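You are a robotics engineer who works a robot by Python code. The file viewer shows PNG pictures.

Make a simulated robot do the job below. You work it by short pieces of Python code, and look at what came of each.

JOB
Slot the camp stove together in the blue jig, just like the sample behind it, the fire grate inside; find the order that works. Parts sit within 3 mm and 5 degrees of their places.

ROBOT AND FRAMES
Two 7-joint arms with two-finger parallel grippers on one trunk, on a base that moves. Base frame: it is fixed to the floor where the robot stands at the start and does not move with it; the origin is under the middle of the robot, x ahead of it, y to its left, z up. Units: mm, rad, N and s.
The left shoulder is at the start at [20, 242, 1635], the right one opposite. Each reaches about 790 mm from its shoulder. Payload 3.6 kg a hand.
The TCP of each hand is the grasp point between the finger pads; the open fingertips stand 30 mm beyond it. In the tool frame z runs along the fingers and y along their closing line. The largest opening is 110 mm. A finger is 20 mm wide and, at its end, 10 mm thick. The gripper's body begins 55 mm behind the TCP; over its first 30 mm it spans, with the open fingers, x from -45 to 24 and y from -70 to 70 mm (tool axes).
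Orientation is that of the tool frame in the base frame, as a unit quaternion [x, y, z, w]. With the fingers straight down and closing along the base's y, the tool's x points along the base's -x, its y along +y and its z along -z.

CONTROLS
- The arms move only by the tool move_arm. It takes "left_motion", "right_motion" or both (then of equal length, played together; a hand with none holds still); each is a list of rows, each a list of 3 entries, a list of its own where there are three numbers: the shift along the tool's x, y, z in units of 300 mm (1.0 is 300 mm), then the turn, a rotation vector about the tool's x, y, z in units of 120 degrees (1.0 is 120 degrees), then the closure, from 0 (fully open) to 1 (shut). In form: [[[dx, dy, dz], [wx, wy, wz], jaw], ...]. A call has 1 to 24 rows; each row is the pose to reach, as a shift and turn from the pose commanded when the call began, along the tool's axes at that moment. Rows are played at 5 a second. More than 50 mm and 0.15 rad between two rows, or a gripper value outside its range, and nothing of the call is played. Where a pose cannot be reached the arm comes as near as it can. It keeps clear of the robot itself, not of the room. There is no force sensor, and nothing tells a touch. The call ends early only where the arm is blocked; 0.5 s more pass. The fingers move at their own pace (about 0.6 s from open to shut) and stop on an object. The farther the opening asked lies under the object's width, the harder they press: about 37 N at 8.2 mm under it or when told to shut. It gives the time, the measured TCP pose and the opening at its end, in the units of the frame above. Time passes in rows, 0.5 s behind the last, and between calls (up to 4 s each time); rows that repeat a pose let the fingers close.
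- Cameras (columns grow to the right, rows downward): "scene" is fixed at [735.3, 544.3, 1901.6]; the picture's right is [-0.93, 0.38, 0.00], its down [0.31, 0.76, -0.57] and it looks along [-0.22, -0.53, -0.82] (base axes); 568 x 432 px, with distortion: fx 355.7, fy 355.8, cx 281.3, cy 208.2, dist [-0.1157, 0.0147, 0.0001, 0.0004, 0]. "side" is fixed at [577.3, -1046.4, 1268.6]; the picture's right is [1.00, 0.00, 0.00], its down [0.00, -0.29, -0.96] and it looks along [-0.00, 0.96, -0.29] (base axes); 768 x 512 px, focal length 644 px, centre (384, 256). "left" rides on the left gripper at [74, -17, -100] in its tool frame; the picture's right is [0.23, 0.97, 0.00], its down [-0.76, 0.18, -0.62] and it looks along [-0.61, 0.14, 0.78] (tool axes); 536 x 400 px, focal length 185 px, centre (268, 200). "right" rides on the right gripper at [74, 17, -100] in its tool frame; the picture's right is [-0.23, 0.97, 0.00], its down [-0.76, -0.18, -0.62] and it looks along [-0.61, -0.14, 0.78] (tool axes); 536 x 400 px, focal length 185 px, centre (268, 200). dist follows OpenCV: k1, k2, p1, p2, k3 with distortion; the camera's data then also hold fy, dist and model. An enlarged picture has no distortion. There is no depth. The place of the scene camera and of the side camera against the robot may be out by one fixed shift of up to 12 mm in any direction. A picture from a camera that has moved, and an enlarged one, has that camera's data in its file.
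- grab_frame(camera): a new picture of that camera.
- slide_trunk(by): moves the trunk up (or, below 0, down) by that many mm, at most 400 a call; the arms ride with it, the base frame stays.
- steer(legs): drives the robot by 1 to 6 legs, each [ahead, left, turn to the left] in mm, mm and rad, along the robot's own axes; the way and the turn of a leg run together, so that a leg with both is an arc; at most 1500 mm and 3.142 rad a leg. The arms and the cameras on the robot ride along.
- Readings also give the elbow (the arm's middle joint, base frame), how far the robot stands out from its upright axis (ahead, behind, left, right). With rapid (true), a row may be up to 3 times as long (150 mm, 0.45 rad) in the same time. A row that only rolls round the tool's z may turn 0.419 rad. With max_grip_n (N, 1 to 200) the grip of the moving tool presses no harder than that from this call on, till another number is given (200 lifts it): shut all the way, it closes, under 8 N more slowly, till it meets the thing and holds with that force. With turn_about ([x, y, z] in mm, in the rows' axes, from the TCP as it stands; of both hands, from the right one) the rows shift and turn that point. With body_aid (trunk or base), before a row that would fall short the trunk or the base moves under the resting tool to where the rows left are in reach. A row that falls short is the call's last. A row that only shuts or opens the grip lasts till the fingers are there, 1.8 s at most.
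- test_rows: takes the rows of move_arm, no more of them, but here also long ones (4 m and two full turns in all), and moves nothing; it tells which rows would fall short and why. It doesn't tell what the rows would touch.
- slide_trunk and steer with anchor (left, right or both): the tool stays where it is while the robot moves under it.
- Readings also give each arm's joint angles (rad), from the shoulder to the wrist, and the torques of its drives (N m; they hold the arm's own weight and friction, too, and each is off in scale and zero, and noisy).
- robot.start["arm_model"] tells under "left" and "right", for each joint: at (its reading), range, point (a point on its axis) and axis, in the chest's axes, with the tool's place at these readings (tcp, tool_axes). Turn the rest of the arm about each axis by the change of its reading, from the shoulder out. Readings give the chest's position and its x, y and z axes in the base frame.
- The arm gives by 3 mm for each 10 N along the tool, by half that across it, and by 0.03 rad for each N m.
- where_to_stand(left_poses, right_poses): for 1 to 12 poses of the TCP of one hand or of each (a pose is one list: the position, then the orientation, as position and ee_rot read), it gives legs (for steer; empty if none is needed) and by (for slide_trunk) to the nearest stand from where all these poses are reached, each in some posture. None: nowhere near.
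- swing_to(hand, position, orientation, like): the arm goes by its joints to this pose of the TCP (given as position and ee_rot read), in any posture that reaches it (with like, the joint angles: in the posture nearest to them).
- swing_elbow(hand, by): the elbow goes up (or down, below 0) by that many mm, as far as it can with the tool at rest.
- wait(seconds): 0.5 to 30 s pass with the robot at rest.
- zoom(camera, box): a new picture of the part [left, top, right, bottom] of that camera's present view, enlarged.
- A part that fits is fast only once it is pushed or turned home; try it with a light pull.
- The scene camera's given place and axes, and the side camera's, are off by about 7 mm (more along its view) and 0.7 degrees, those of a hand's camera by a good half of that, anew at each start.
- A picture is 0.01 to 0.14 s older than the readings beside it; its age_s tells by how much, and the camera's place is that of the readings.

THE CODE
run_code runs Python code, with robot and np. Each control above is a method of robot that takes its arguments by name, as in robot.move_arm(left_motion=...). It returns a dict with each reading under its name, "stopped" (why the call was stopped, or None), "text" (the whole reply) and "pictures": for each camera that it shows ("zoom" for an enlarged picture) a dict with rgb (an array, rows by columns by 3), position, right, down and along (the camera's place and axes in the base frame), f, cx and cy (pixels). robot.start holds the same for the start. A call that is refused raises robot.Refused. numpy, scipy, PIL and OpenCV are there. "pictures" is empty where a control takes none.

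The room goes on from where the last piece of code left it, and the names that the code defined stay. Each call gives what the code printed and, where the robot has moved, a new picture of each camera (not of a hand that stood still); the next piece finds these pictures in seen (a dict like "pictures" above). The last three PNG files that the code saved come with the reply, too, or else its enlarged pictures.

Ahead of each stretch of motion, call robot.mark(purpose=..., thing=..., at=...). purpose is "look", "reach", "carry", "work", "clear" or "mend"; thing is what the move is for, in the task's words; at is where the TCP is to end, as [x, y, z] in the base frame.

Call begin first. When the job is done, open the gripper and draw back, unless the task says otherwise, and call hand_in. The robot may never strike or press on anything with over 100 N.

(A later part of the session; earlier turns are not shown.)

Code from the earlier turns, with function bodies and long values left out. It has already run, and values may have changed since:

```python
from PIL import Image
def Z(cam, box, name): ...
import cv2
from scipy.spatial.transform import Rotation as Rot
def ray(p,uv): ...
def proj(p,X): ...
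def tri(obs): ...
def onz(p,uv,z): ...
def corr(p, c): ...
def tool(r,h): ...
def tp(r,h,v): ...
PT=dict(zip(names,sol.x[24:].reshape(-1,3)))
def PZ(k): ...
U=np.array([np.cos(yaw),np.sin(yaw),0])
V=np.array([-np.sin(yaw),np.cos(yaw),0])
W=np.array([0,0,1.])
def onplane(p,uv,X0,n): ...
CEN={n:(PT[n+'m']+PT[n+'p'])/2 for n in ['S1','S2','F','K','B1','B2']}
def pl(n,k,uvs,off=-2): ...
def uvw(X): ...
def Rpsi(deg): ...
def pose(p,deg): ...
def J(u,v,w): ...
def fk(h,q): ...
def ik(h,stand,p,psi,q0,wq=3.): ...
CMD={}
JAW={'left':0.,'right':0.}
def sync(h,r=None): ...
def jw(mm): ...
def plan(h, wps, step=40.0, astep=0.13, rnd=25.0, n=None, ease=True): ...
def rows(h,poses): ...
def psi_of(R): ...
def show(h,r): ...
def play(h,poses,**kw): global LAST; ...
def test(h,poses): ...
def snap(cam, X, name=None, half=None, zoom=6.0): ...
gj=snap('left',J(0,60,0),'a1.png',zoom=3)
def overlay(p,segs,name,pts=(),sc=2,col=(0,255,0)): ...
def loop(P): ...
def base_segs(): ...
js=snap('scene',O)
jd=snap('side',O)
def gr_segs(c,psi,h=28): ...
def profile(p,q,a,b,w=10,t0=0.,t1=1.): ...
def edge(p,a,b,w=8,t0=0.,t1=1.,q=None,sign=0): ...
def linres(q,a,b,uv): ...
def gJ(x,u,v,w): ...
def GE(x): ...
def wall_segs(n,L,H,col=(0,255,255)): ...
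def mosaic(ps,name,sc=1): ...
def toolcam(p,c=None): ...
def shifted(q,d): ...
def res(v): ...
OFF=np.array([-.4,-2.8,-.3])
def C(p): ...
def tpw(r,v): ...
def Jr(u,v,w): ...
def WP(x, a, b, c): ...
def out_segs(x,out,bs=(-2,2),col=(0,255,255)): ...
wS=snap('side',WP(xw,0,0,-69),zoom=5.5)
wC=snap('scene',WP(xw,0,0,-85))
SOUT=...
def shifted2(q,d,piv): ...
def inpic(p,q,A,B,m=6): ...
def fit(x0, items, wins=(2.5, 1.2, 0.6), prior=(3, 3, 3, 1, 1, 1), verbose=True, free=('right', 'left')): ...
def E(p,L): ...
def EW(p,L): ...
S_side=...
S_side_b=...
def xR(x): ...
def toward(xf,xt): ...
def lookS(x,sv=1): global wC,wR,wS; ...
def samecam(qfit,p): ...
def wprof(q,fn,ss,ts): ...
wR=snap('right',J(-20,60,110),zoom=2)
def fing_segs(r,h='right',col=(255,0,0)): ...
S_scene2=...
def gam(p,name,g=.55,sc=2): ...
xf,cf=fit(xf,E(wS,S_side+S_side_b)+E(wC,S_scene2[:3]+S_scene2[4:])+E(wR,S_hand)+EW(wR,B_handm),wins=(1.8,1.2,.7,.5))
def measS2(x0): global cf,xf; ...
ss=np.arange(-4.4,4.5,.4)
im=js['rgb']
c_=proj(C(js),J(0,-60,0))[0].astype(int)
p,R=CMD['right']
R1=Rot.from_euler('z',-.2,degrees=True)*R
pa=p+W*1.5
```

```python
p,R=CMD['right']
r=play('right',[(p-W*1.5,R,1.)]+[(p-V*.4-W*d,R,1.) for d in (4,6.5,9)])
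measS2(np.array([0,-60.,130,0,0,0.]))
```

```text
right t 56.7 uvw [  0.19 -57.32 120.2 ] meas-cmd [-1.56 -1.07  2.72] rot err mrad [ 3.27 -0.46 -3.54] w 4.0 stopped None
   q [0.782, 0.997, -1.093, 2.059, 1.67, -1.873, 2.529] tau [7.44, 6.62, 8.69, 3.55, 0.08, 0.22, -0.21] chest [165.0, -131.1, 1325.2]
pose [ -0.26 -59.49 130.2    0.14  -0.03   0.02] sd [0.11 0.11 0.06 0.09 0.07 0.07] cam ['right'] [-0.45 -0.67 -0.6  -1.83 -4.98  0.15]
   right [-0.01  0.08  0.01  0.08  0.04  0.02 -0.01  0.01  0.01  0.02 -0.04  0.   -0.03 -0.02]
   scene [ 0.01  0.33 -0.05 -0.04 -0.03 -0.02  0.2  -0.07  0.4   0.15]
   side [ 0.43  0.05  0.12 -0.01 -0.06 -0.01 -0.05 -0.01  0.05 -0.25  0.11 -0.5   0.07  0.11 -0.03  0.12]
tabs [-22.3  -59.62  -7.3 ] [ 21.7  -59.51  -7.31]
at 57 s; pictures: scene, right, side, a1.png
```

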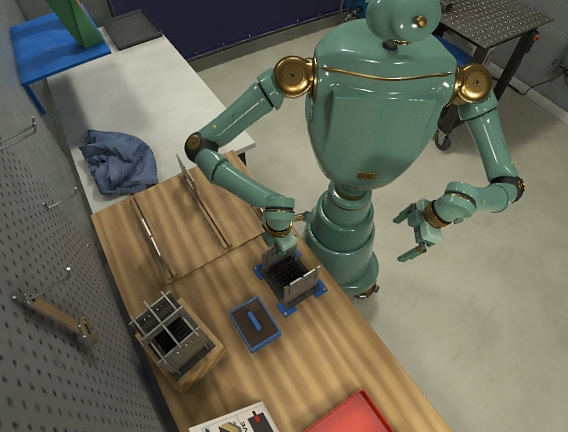

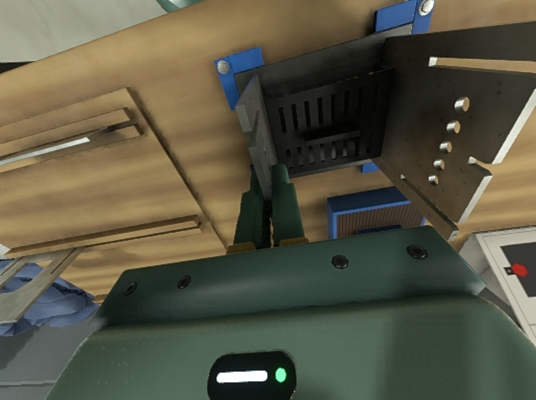

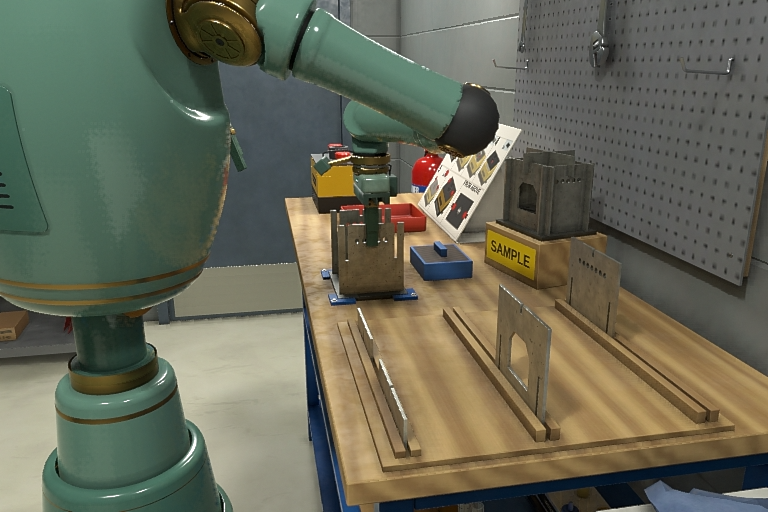

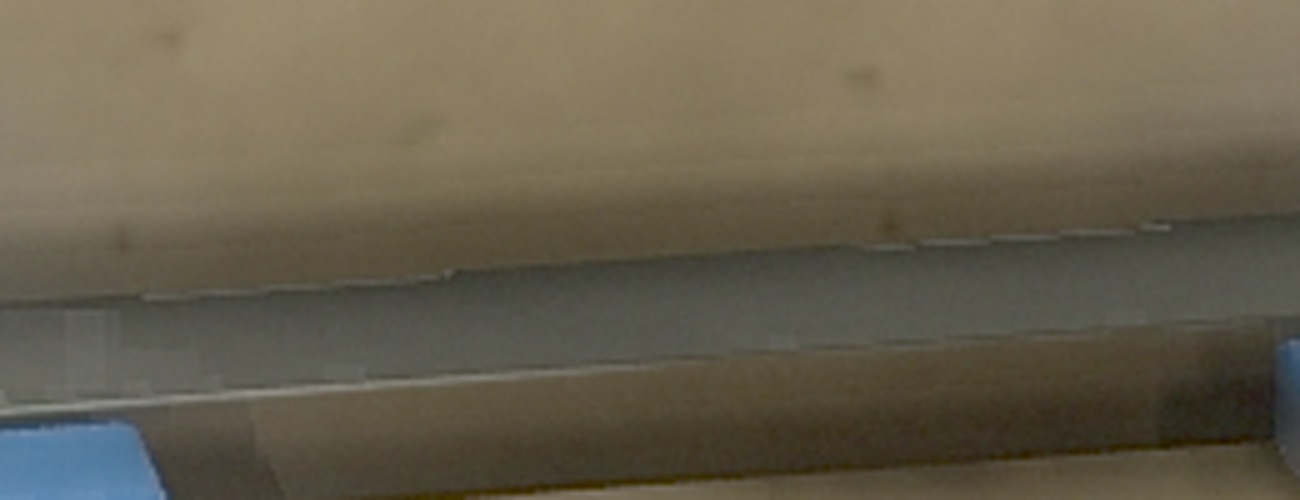

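```python
p,R=CMD['right'];p=p+W*1.5-V*.4
robot.mark(purpose='clear',thing='side wall',at=[float(x) for x in p+W*62])
ps=[(p,R,1.),(p,R,jw(14)),(p,R,jw(30))];JAW['right']=jw(30)
ps+=plan('right',[(p+W*62,None,jw(34))],step=30)
r=play('right',ps)
lookS(np.array([0,-60.,130,0,0,0.]))
xS2,cf=fit(np.array([0,-60.,130,0,0,0.]),E(wS,S_side+S_side_b)+E(wC,S_scene2[:3]+S_scene2[4:]),wins=(1.5,.8,.5))
if abs(xS2[1]+60)<1.5 and abs(xS2[2]-130)<.7:
    g=CEN['F']-OFF+V*.3+U*1.2
    robot.mark(purpose='reach',thing='front wall',at=[float(x) for x in g-W*8])
    ps=plan('right',[(Jr(15,-120,195),20,None),(g+W*66,100.7,None),(g-W*8.5,None,None)],step=42,astep=.135,rnd=25)
    print(len(ps));t=test('right',ps)
    if 'every row' in t['text']: r=play('right',ps)
    rC=snap('right',CEN['F'],zoom=1.3);overlay(rC,wall_segs('F',150,130)+fing_segs(r),'a1.png')
    sB=snap('side',CEN['F']-W*20);overlay(sB,wall_segs('F',150,130)+fing_segs(r),'a2.png',sc=1)
    print(uvw(tpw(r,[0,0,0])),uvw(CEN['F']))
    cJ=snap('scene',J(0,0,70));overlay(cJ,out_segs(np.array([0,60.,130,0,0,0.]),SOUT,(2,))+out_segs(np.array([0,-60.,130,0,0,0.]),SOUT,(2,)),'a3.png')
```

```text
right t 58.9 uvw [ -0.75 -56.94 183.3 ] meas-cmd [-2.5  -0.29  2.32] rot err mrad [-2.7  -1.03 -1.53] w 33.8 stopped None
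   q [0.935, 1.045, -1.093, 2.155, 1.878, -2.002, 2.653] tau [7.42, 5.95, 8.15, 1.93, 0.07, -0.28, -0.17] chest [165.1, -131.0, 1325.1]
pose [ -0.23 -59.59 130.18  -0.03  -0.     0.04] sd [0.1  0.11 0.06 0.11 0.09 0.06] cam [] []
   scene [ 0.11  0.28 -0.14  0.05 -0.05  0.01 -0.05  0.44  0.13]
   side [ 0.44  0.02  0.15  0.01 -0.02 -0.03 -0.04 -0.01  0.03 -0.2   0.15 -0.08  0.06  0.05 -0.03  0.12]
16
every row is in reach
right t 62.7 uvw [ 112.87 -488.64  123.7 ] meas-cmd [ 0.44 -1.75  2.05] rot err mrad [ 1.01  4.36 -3.02] w 33.8 stopped None
   q [1.028, 2.143, -1.939, 1.915, 1.82, -0.756, -0.717] tau [-2.78, 11.59, 6.01, -1.01, -0.2, -0.24, -0.14] chest [164.2, -131.1, 1327.5]
[ 111.96 -491.32  123.4 ] [ 110.32 -489.87  129.85]
at 63 s; pictures: scene, right, side, a1.png, a2.png, a3.png
```

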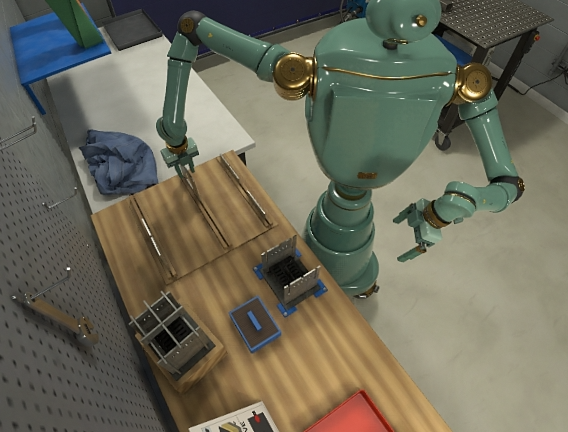

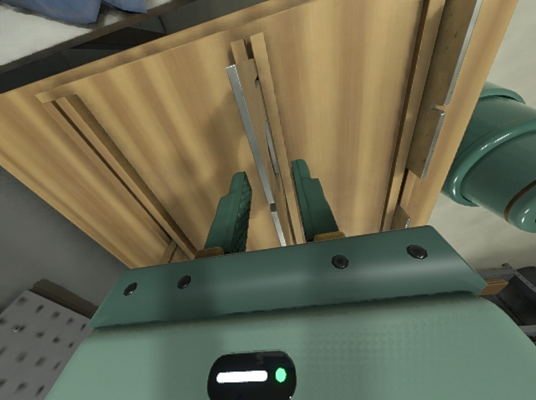

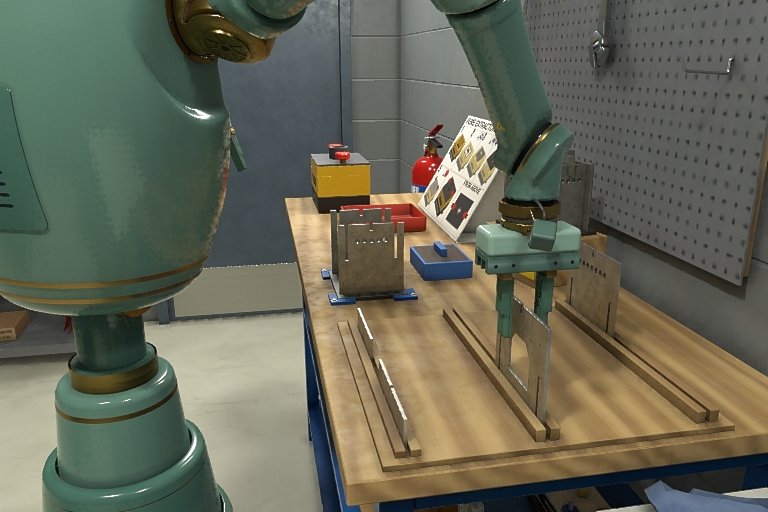

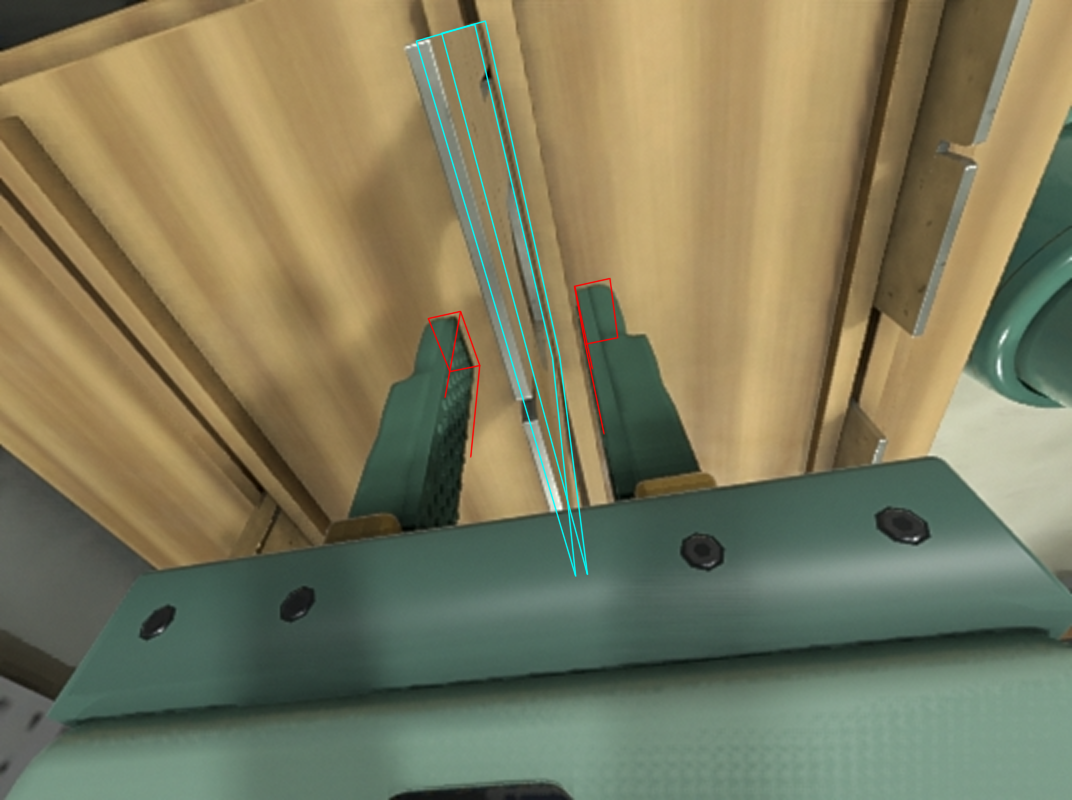

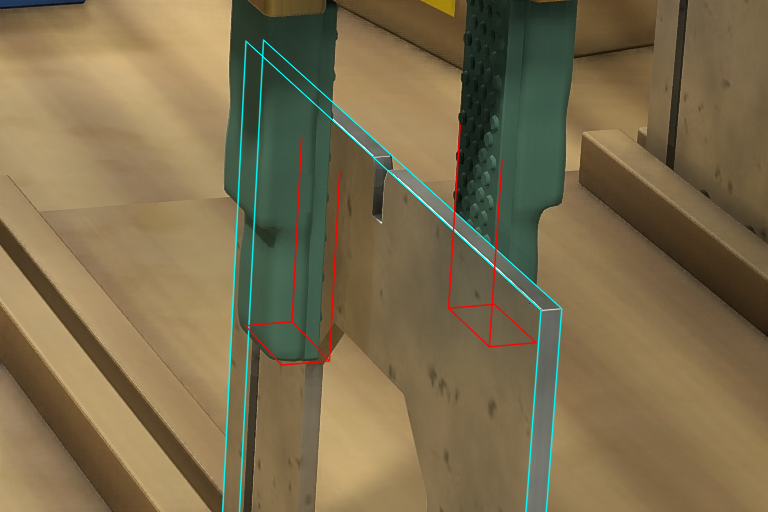

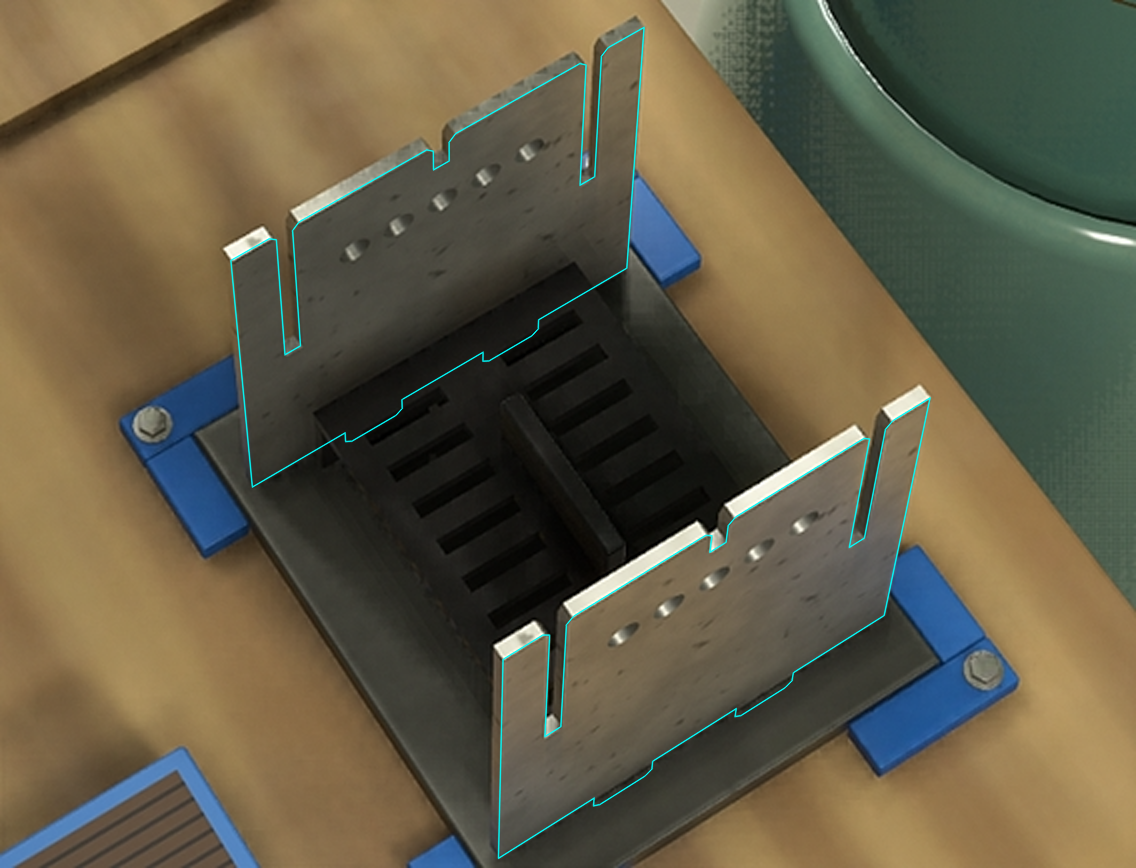

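```python
r=play('right',[(CMD['right'][0]-U*.4,CMD['right'][1],1.)])
assert 3<r['right_width']<5
robot.mark(purpose='carry',thing='front wall',at=[float(x) for x in Jr(-45,0,123)])
p0=CMD['right'][0]
ps=plan('right',[(p0+W*55,None,None),(Jr(20,-230,282),None,None),(Jr(-44,0,282),None,None),(Jr(-44,0,259),None,None)],step=38,astep=.125,rnd=18)
print(len(ps),[uvw(x[0]+OFF).round().tolist() for x in ps]);t=test('right',ps)
if 'every row' in t['text']: r=play('right',ps)
FOUT=[(-75,0),(-4.2,0),(-2.3,-2.5),(-2.3,-12),(2.3,-12),(2.3,-2.5),(4.2,0),(75,0),(75,-130),(64.2,-130),(62.3,-127.5),(62.3,-64.5),(57.7,-64.5),(57.7,-127.5),(55.8,-130),(-55.8,-130),(-57.7,-127.5),(-57.7,-64.5),(-62.3,-64.5),(-62.3,-127.5),(-64.2,-130),(-75,-130)]
xS1=np.array([0,60.,130,0,0,0.]);xS2=np.array([-.2,-59.9,130,0,0,0.])
SS=lambda b:out_segs(xS1,SOUT,b,(0,255,0))+out_segs(xS2,SOUT,b,(0,255,0))
xw=np.r_[uvw(tpw(r,[0,0,-7])),90,0,0];print(xw)
def lookF(x):
    global wS,wC,wR,wL
    wS=snap('side',WP(x,0,0,-80),zoom=4.5);wC=snap('scene',WP(x,0,0,-85),zoom=5.5);wR=snap('right',WP(x,-35,0,-130),zoom=2.5);wL=snap('left',WP(x,0,0,-100),zoom=4)
lookF(xw)
overlay(wS,out_segs(xw,FOUT,(2,))+SS((-2,)),'a1.png');overlay(wC,out_segs(xw,FOUT,(-2,))+SS((2,)),'a2.png');overlay(wR,out_segs(xw,FOUT,(2,))+SS((-2,)),'a3.png')
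```

```text
right t 63.7 uvw [ 111.93 -488.26  125.1 ] meas-cmd [-0.11 -1.37  3.45] rot err mrad [-1.8   4.09 -3.02] w 3.9 stopped None
   q [1.026, 2.143, -1.937, 1.915, 1.826, -0.761, -0.719] tau [-2.33, 10.21, 5.9, -1.97, -0.2, -0.01, -0.08] chest [164.0, -131.2, 1327.5]
18 [[111.0, -490.0, 134.0], [111.0, -488.0, 167.0], [102.0, -465.0, 187.0], [91.0, -432.0, 200.0], [79.0, -399.0, 213.0], [68.0, -367.0, 226.0], [57.0, -334.0, 240.0], [45.0, -301.0, 253.0], [34.0, -269.0, 266.0], [22.0, -236.0, 279.0], [12.0, -201.0, 282.0], [2.0, -165.0, 282.0], [-8.0, -130.0, 282.0], [-18.0, -94.0, 282.0], [-28.0, -58.0, 282.0], [-38.0, -22.0, 282.0], [-44.0, -0.0, 271.0], [-44.0, 0.0, 259.0]]
right hand would fall short: row 10 (row 10: joint 4 at its end (1 is at the shoulder); short by 37.0 mm and 0.0 rad; another posture of the arm reaches the last pose; with body_aid the robot looks for a place from which the rows are in reach)
[ 111.03 -490.91  131.8    90.      0.      0.  ]
at 64 s; pictures: scene, right, side, a1.png, a2.png, a3.png
```

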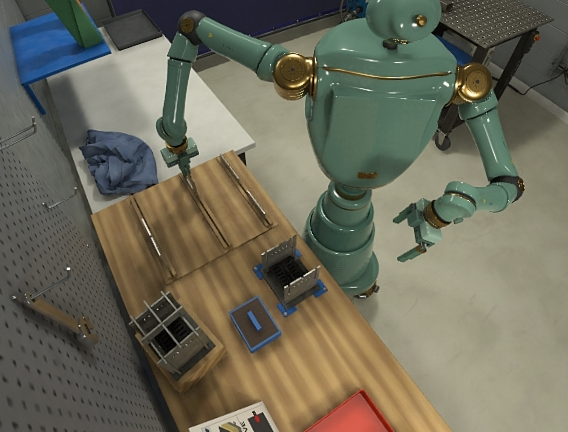

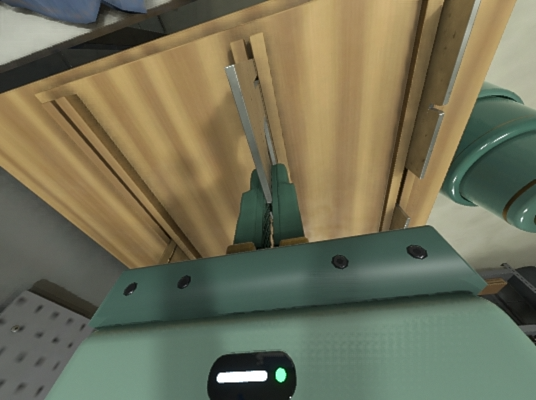

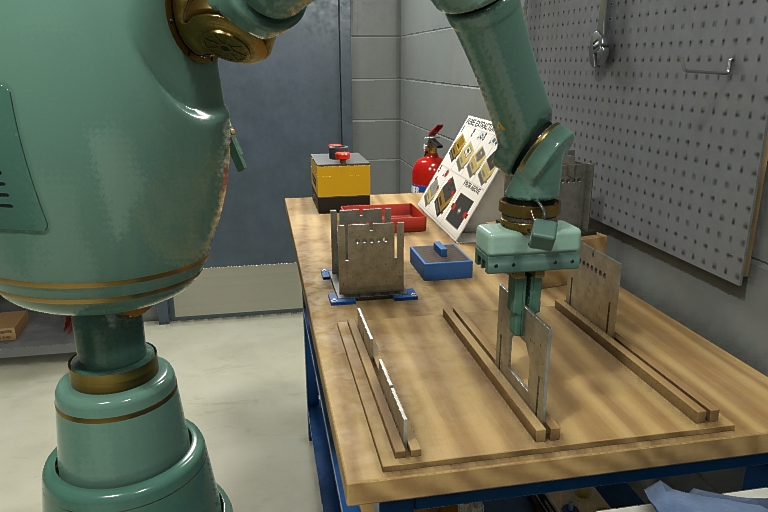

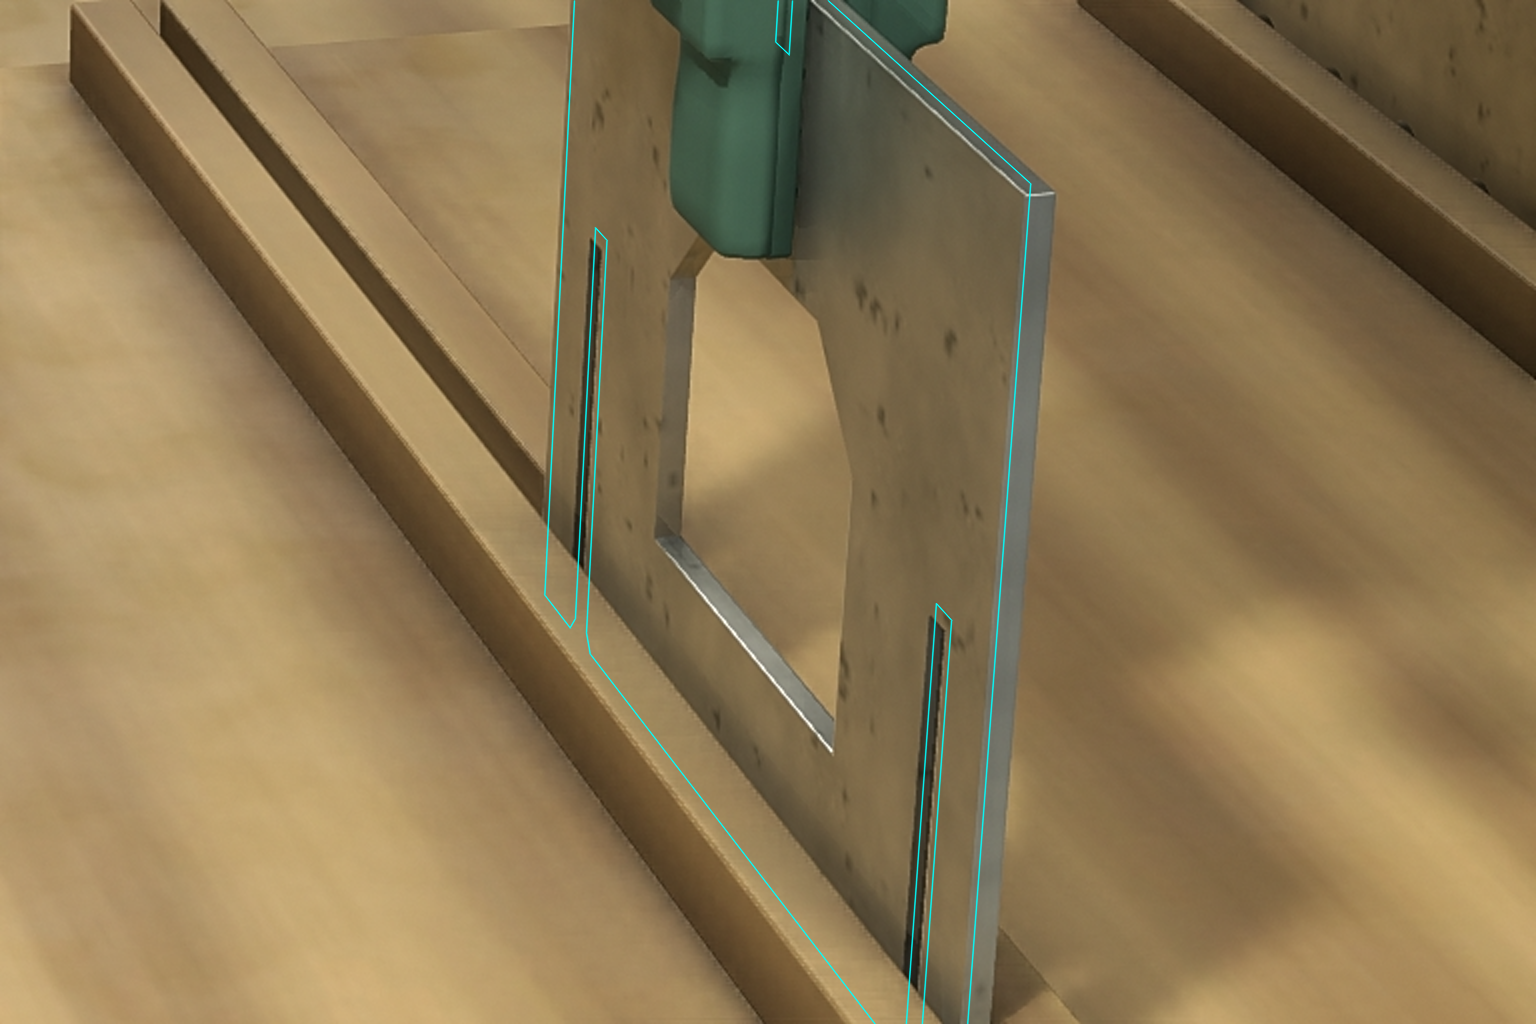

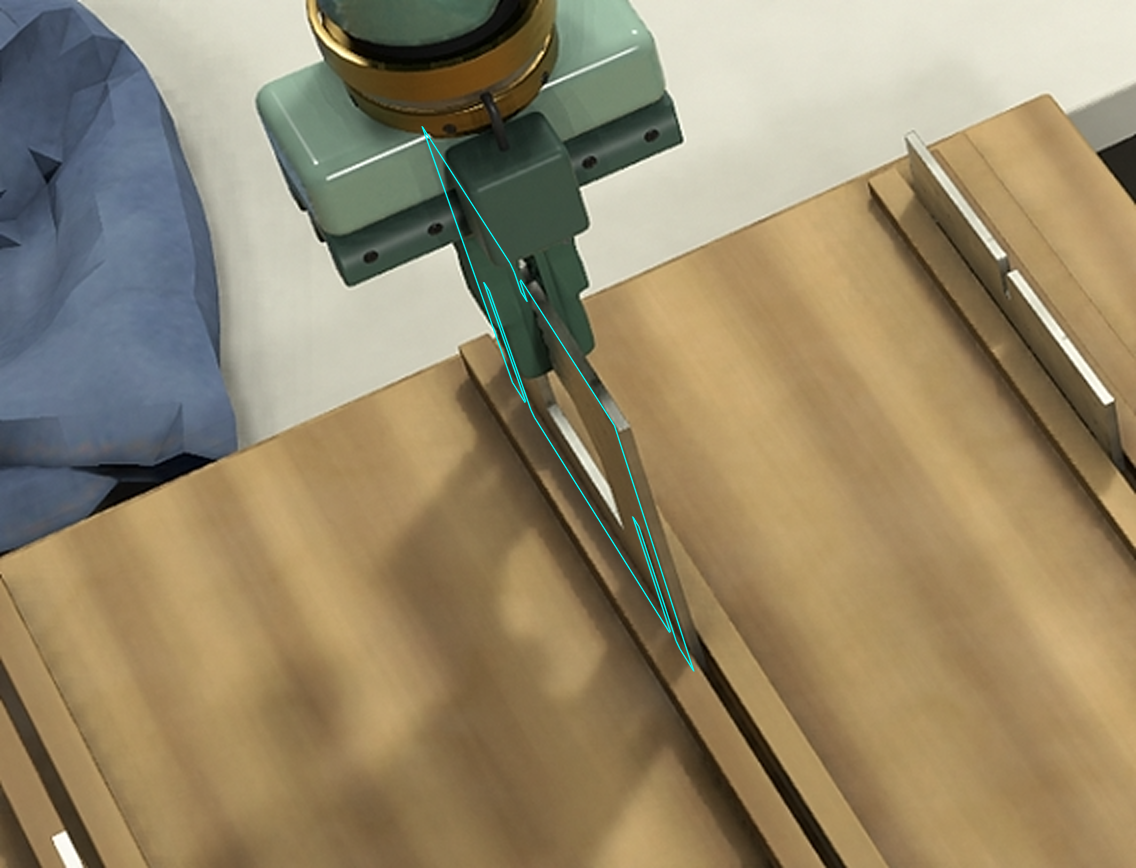

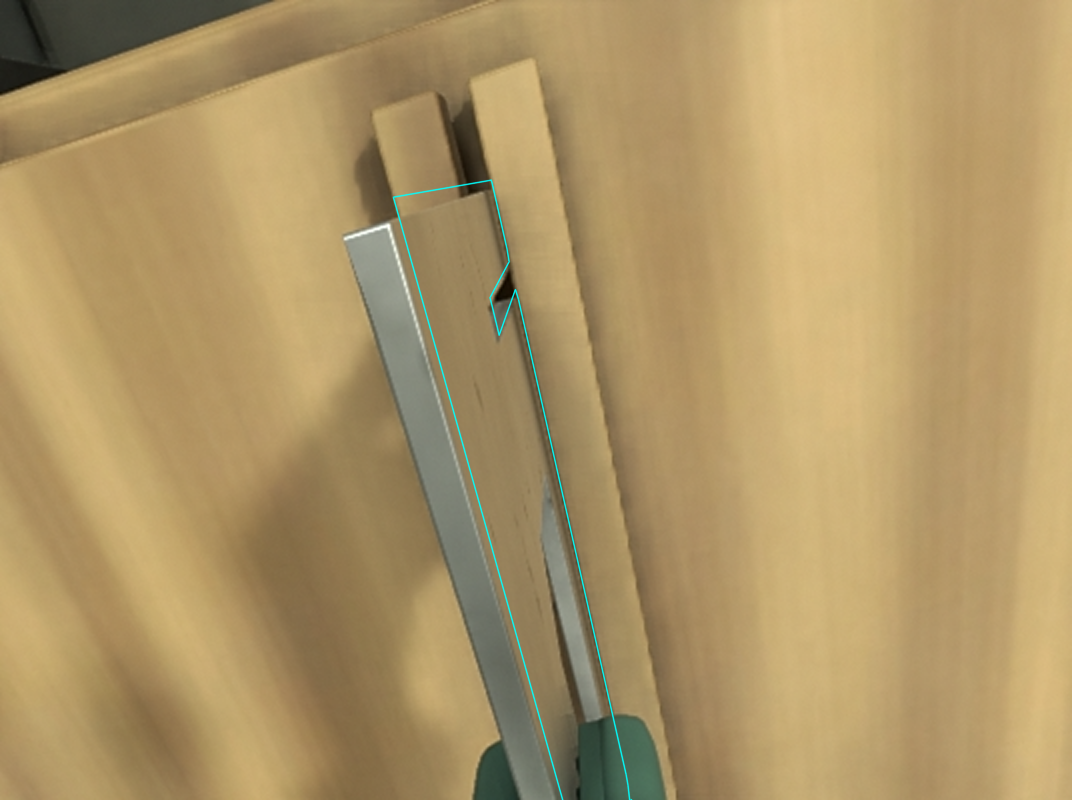

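```python
p0=CMD['right'][0]
ps=plan('right',[(p0+W*55,None,None),(Jr(115,-260,275),None,None),(Jr(60,-85,282),None,None),(Jr(-44,0,278),None,None),(Jr(-44,0,259),None,None)],step=38,astep=.125,rnd=18)
print(len(ps),[uvw(x[0]+OFF).round().tolist() for x in ps]);t=test('right',ps)
if 'every row' in t['text']:
    r=play('right',ps)
    xw=np.r_[uvw(tpw(r,[0,0,-5.5])),90,0,0];print(xw)
    lookF(xw)
    overlay(wS,out_segs(xw,FOUT,(2,))+SS((-2,)),'a1.png');overlay(wC,out_segs(xw,FOUT,(-2,))+SS((2,)),'a2.png');overlay(wR,out_segs(xw,FOUT,(2,))+SS((-2,)),'a3.png')
```

```text
19 [[111.0, -490.0, 134.0], [111.0, -488.0, 166.0], [112.0, -464.0, 187.0], [112.0, -431.0, 202.0], [113.0, -397.0, 216.0], [113.0, -363.0, 231.0], [114.0, -330.0, 245.0], [114.0, -296.0, 260.0], [114.0, -262.0, 273.0], [105.0, -227.0, 276.0], [94.0, -192.0, 278.0], [83.0, -157.0, 279.0], [72.0, -122.0, 281.0], [59.0, -89.0, 282.0], [34.0, -63.0, 281.0], [5.0, -40.0, 280.0], [-23.0, -17.0, 279.0], [-43.0, -1.0, 270.0], [-44.0, 0.0, 259.0]]
every row is in reach
right t 68.0 uvw [-43.77   1.36 259.8 ] meas-cmd [-0.69 -1.32  0.5 ] rot err mrad [2.81 0.26 4.15] w 3.9 stopped None
   q [1.114, 0.78, -1.025, 2.094, 2.262, -2.421, 1.513] tau [10.22, 2.59, 9.58, 1.63, -0.1, -0.15, -0.19] chest [164.6, -131.0, 1327.9]
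[-44.7   -1.31 265.    90.     0.     0.  ]
at 68 s; pictures: scene, right, side, a1.png, a2.png, a3.png
```

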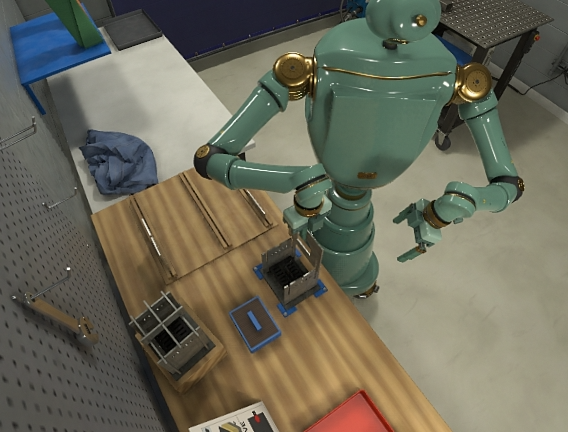

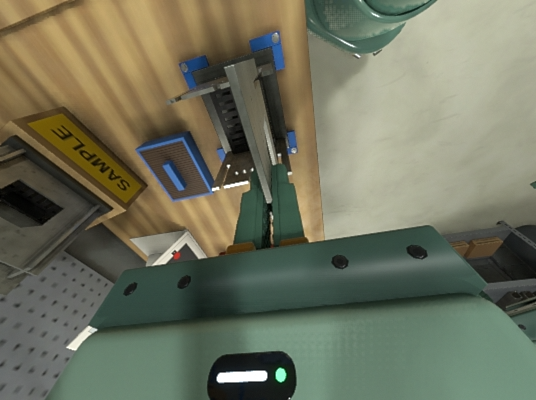

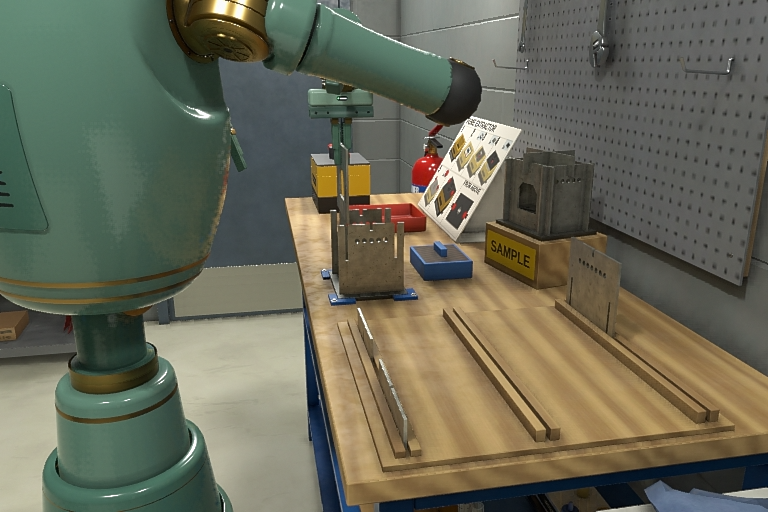

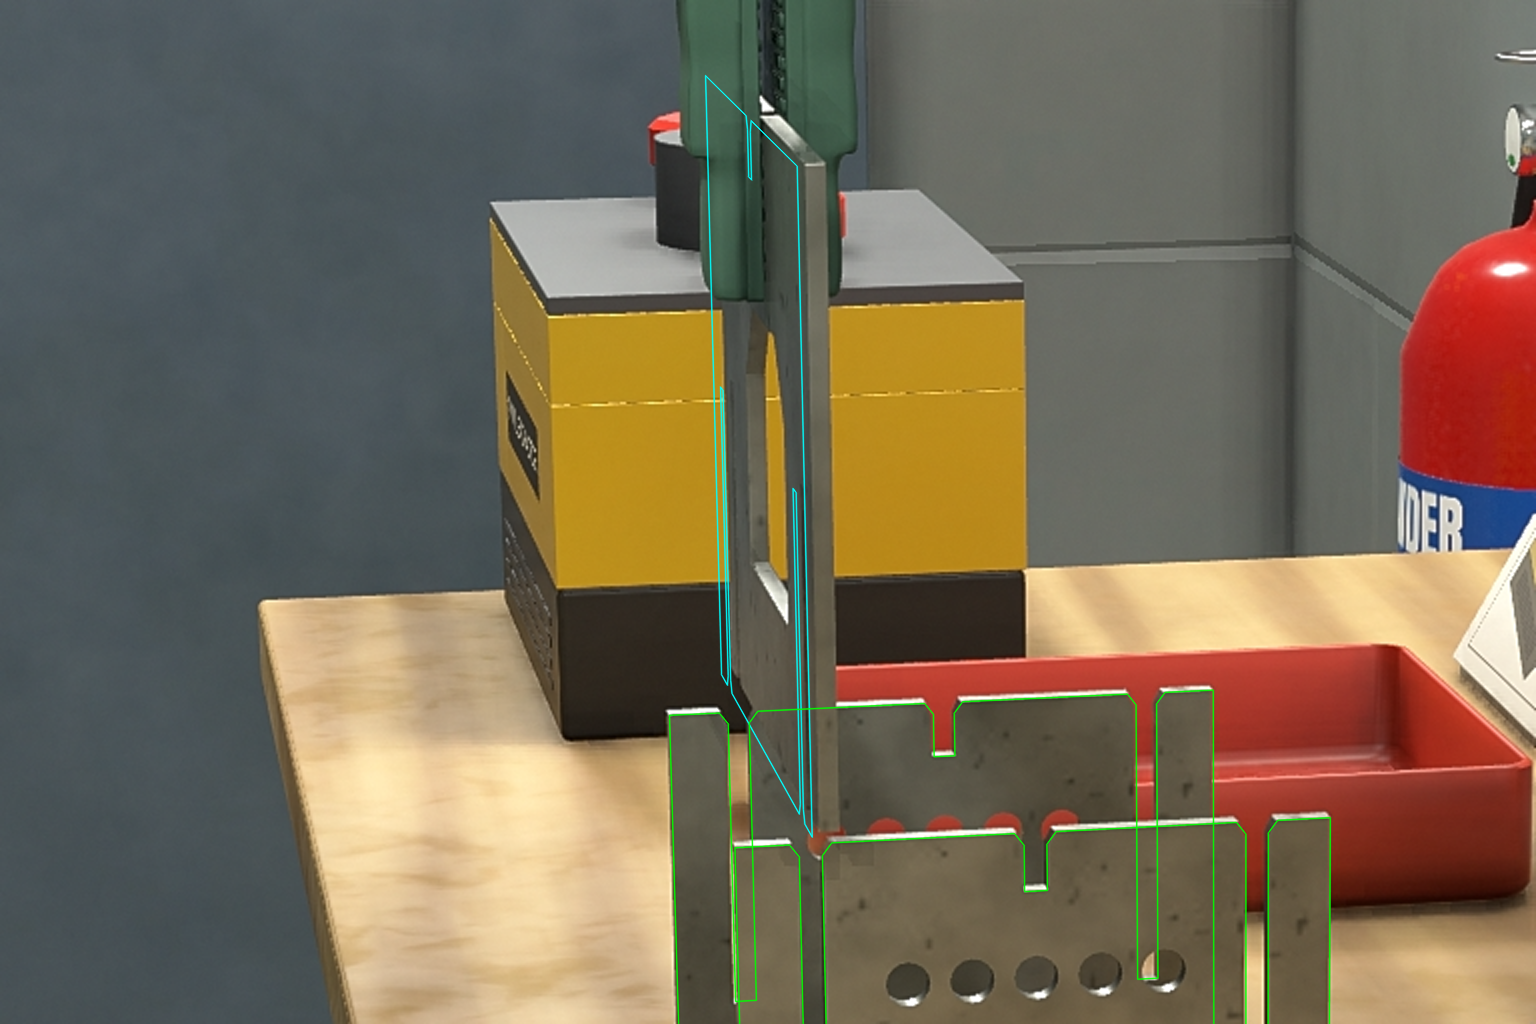

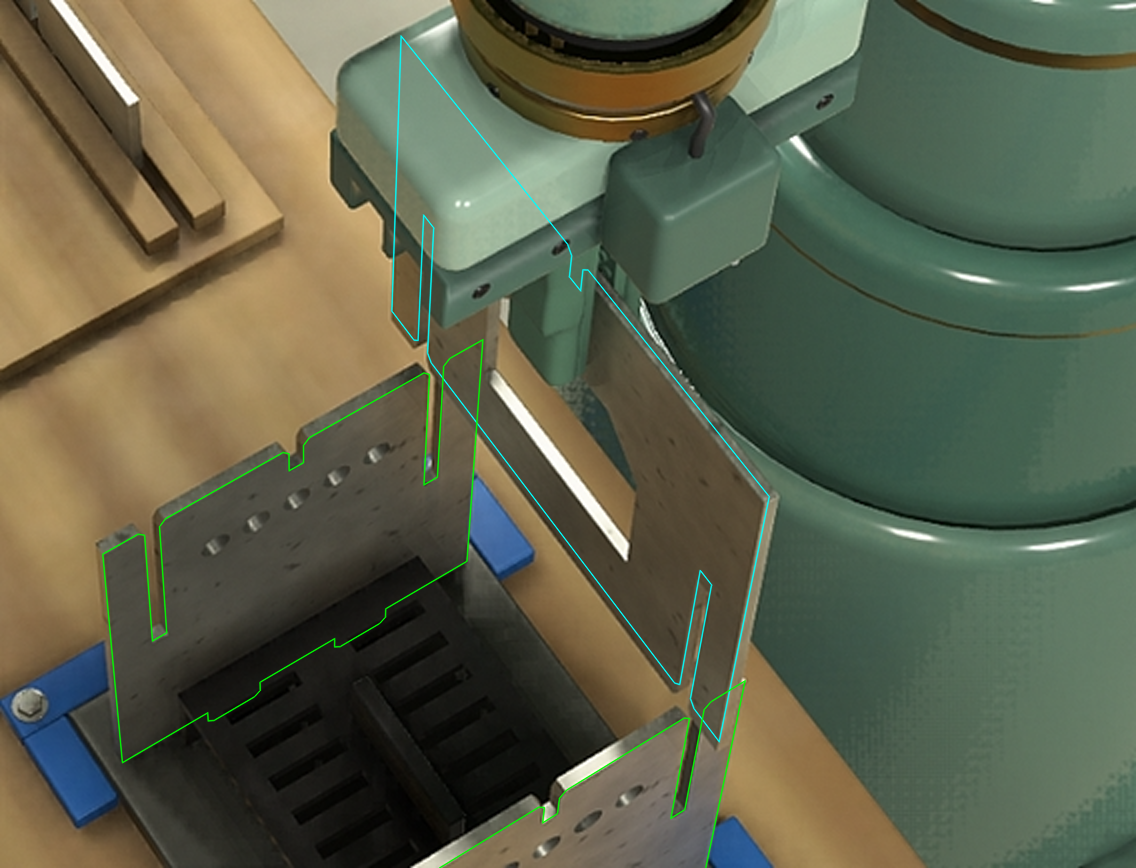

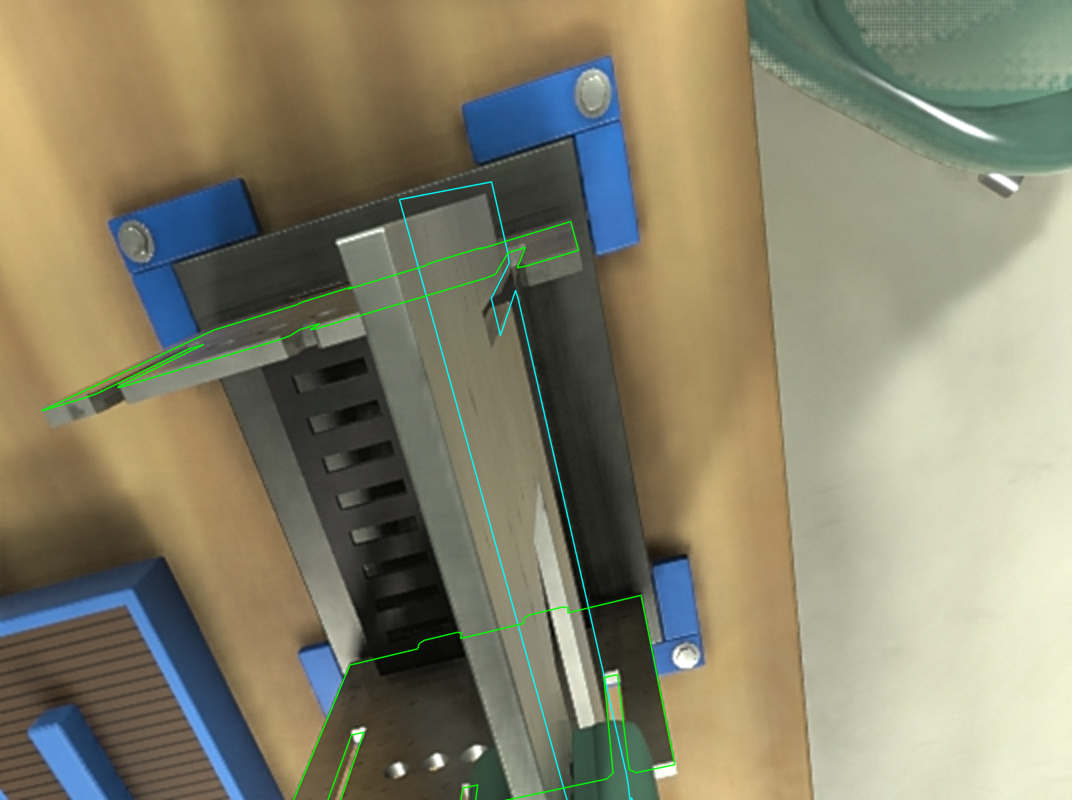

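```python
F_side=[((-75,-2,-3),(-75,-2,-30)),((-75,-2,-35),(-75,-2,-75)),((-75,-2,-80),(-75,-2,-125)),((-75,2,-3),(-75,2,-60)),((-75,2,-60),(-75,2,-125)),((75,2,-50),(75,2,-85)),((75,2,-90),(75,2,-125)),((-72,-2,0),(-20,-2,0)),((-75,-1.5,0),(-75,1.5,0)),((20,2,-130),(52,2,-130))]
F_scene=[((75,2,-5),(75,2,-60)),((75,2,-60),(75,2,-105)),((75,-2,-5),(75,-2,-120)),((30,2,0),(72,2,0)),((-25,-2,-130),(10,-2,-130)),((15,-2,-130),(52,-2,-130)),((57.7,-2,-70),(57.7,-2,-122)),((62.3,2,-70),(62.3,2,-122)),((-75,-2,-110),(-75,-2,-128)),((-73,-2,-130),(-66,-2,-130)),((-57.7,2,-112),(-57.7,2,-124)),((-62.3,-2,-112),(-62.3,-2,-125))]
xf,cf=fit(xw+[1.3,1.3,0,0,0,0],E(wS,F_side)+E(wC,F_scene),wins=(1.5,.9,.6))
print('feet',uvw(WP(xf,-60,0,-130)),uvw(WP(xf,60,0,-130)))
overlay(wS,out_segs(xf,FOUT,(2,))+SS((-2,)),'a1.png');overlay(wC,out_segs(xf,FOUT,(-2,))+SS((2,)),'a2.png');overlay(wL,out_segs(xf,FOUT,(2,))+SS((2,)),'a3.png')
```

```text
pose [-42.86  -0.35 265.56  89.79  -0.07  -0.58] sd [0.22 0.43 0.28 0.1  0.09 0.19] cam [] []
   scene [-0.1  -0.07  0.14 -0.15  0.05  0.18  0.31 -0.08 -0.16 -0.65  0.08]
   side [-0.02  0.02 -0.04 -0.01  0.02 -0.28  0.27  0.27 -0.04 -0.02]
feet [-42.91 -59.03 134.96] [-42.48  60.97 136.17]
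at 68 s; pictures: a1.png, a2.png, a3.png
```

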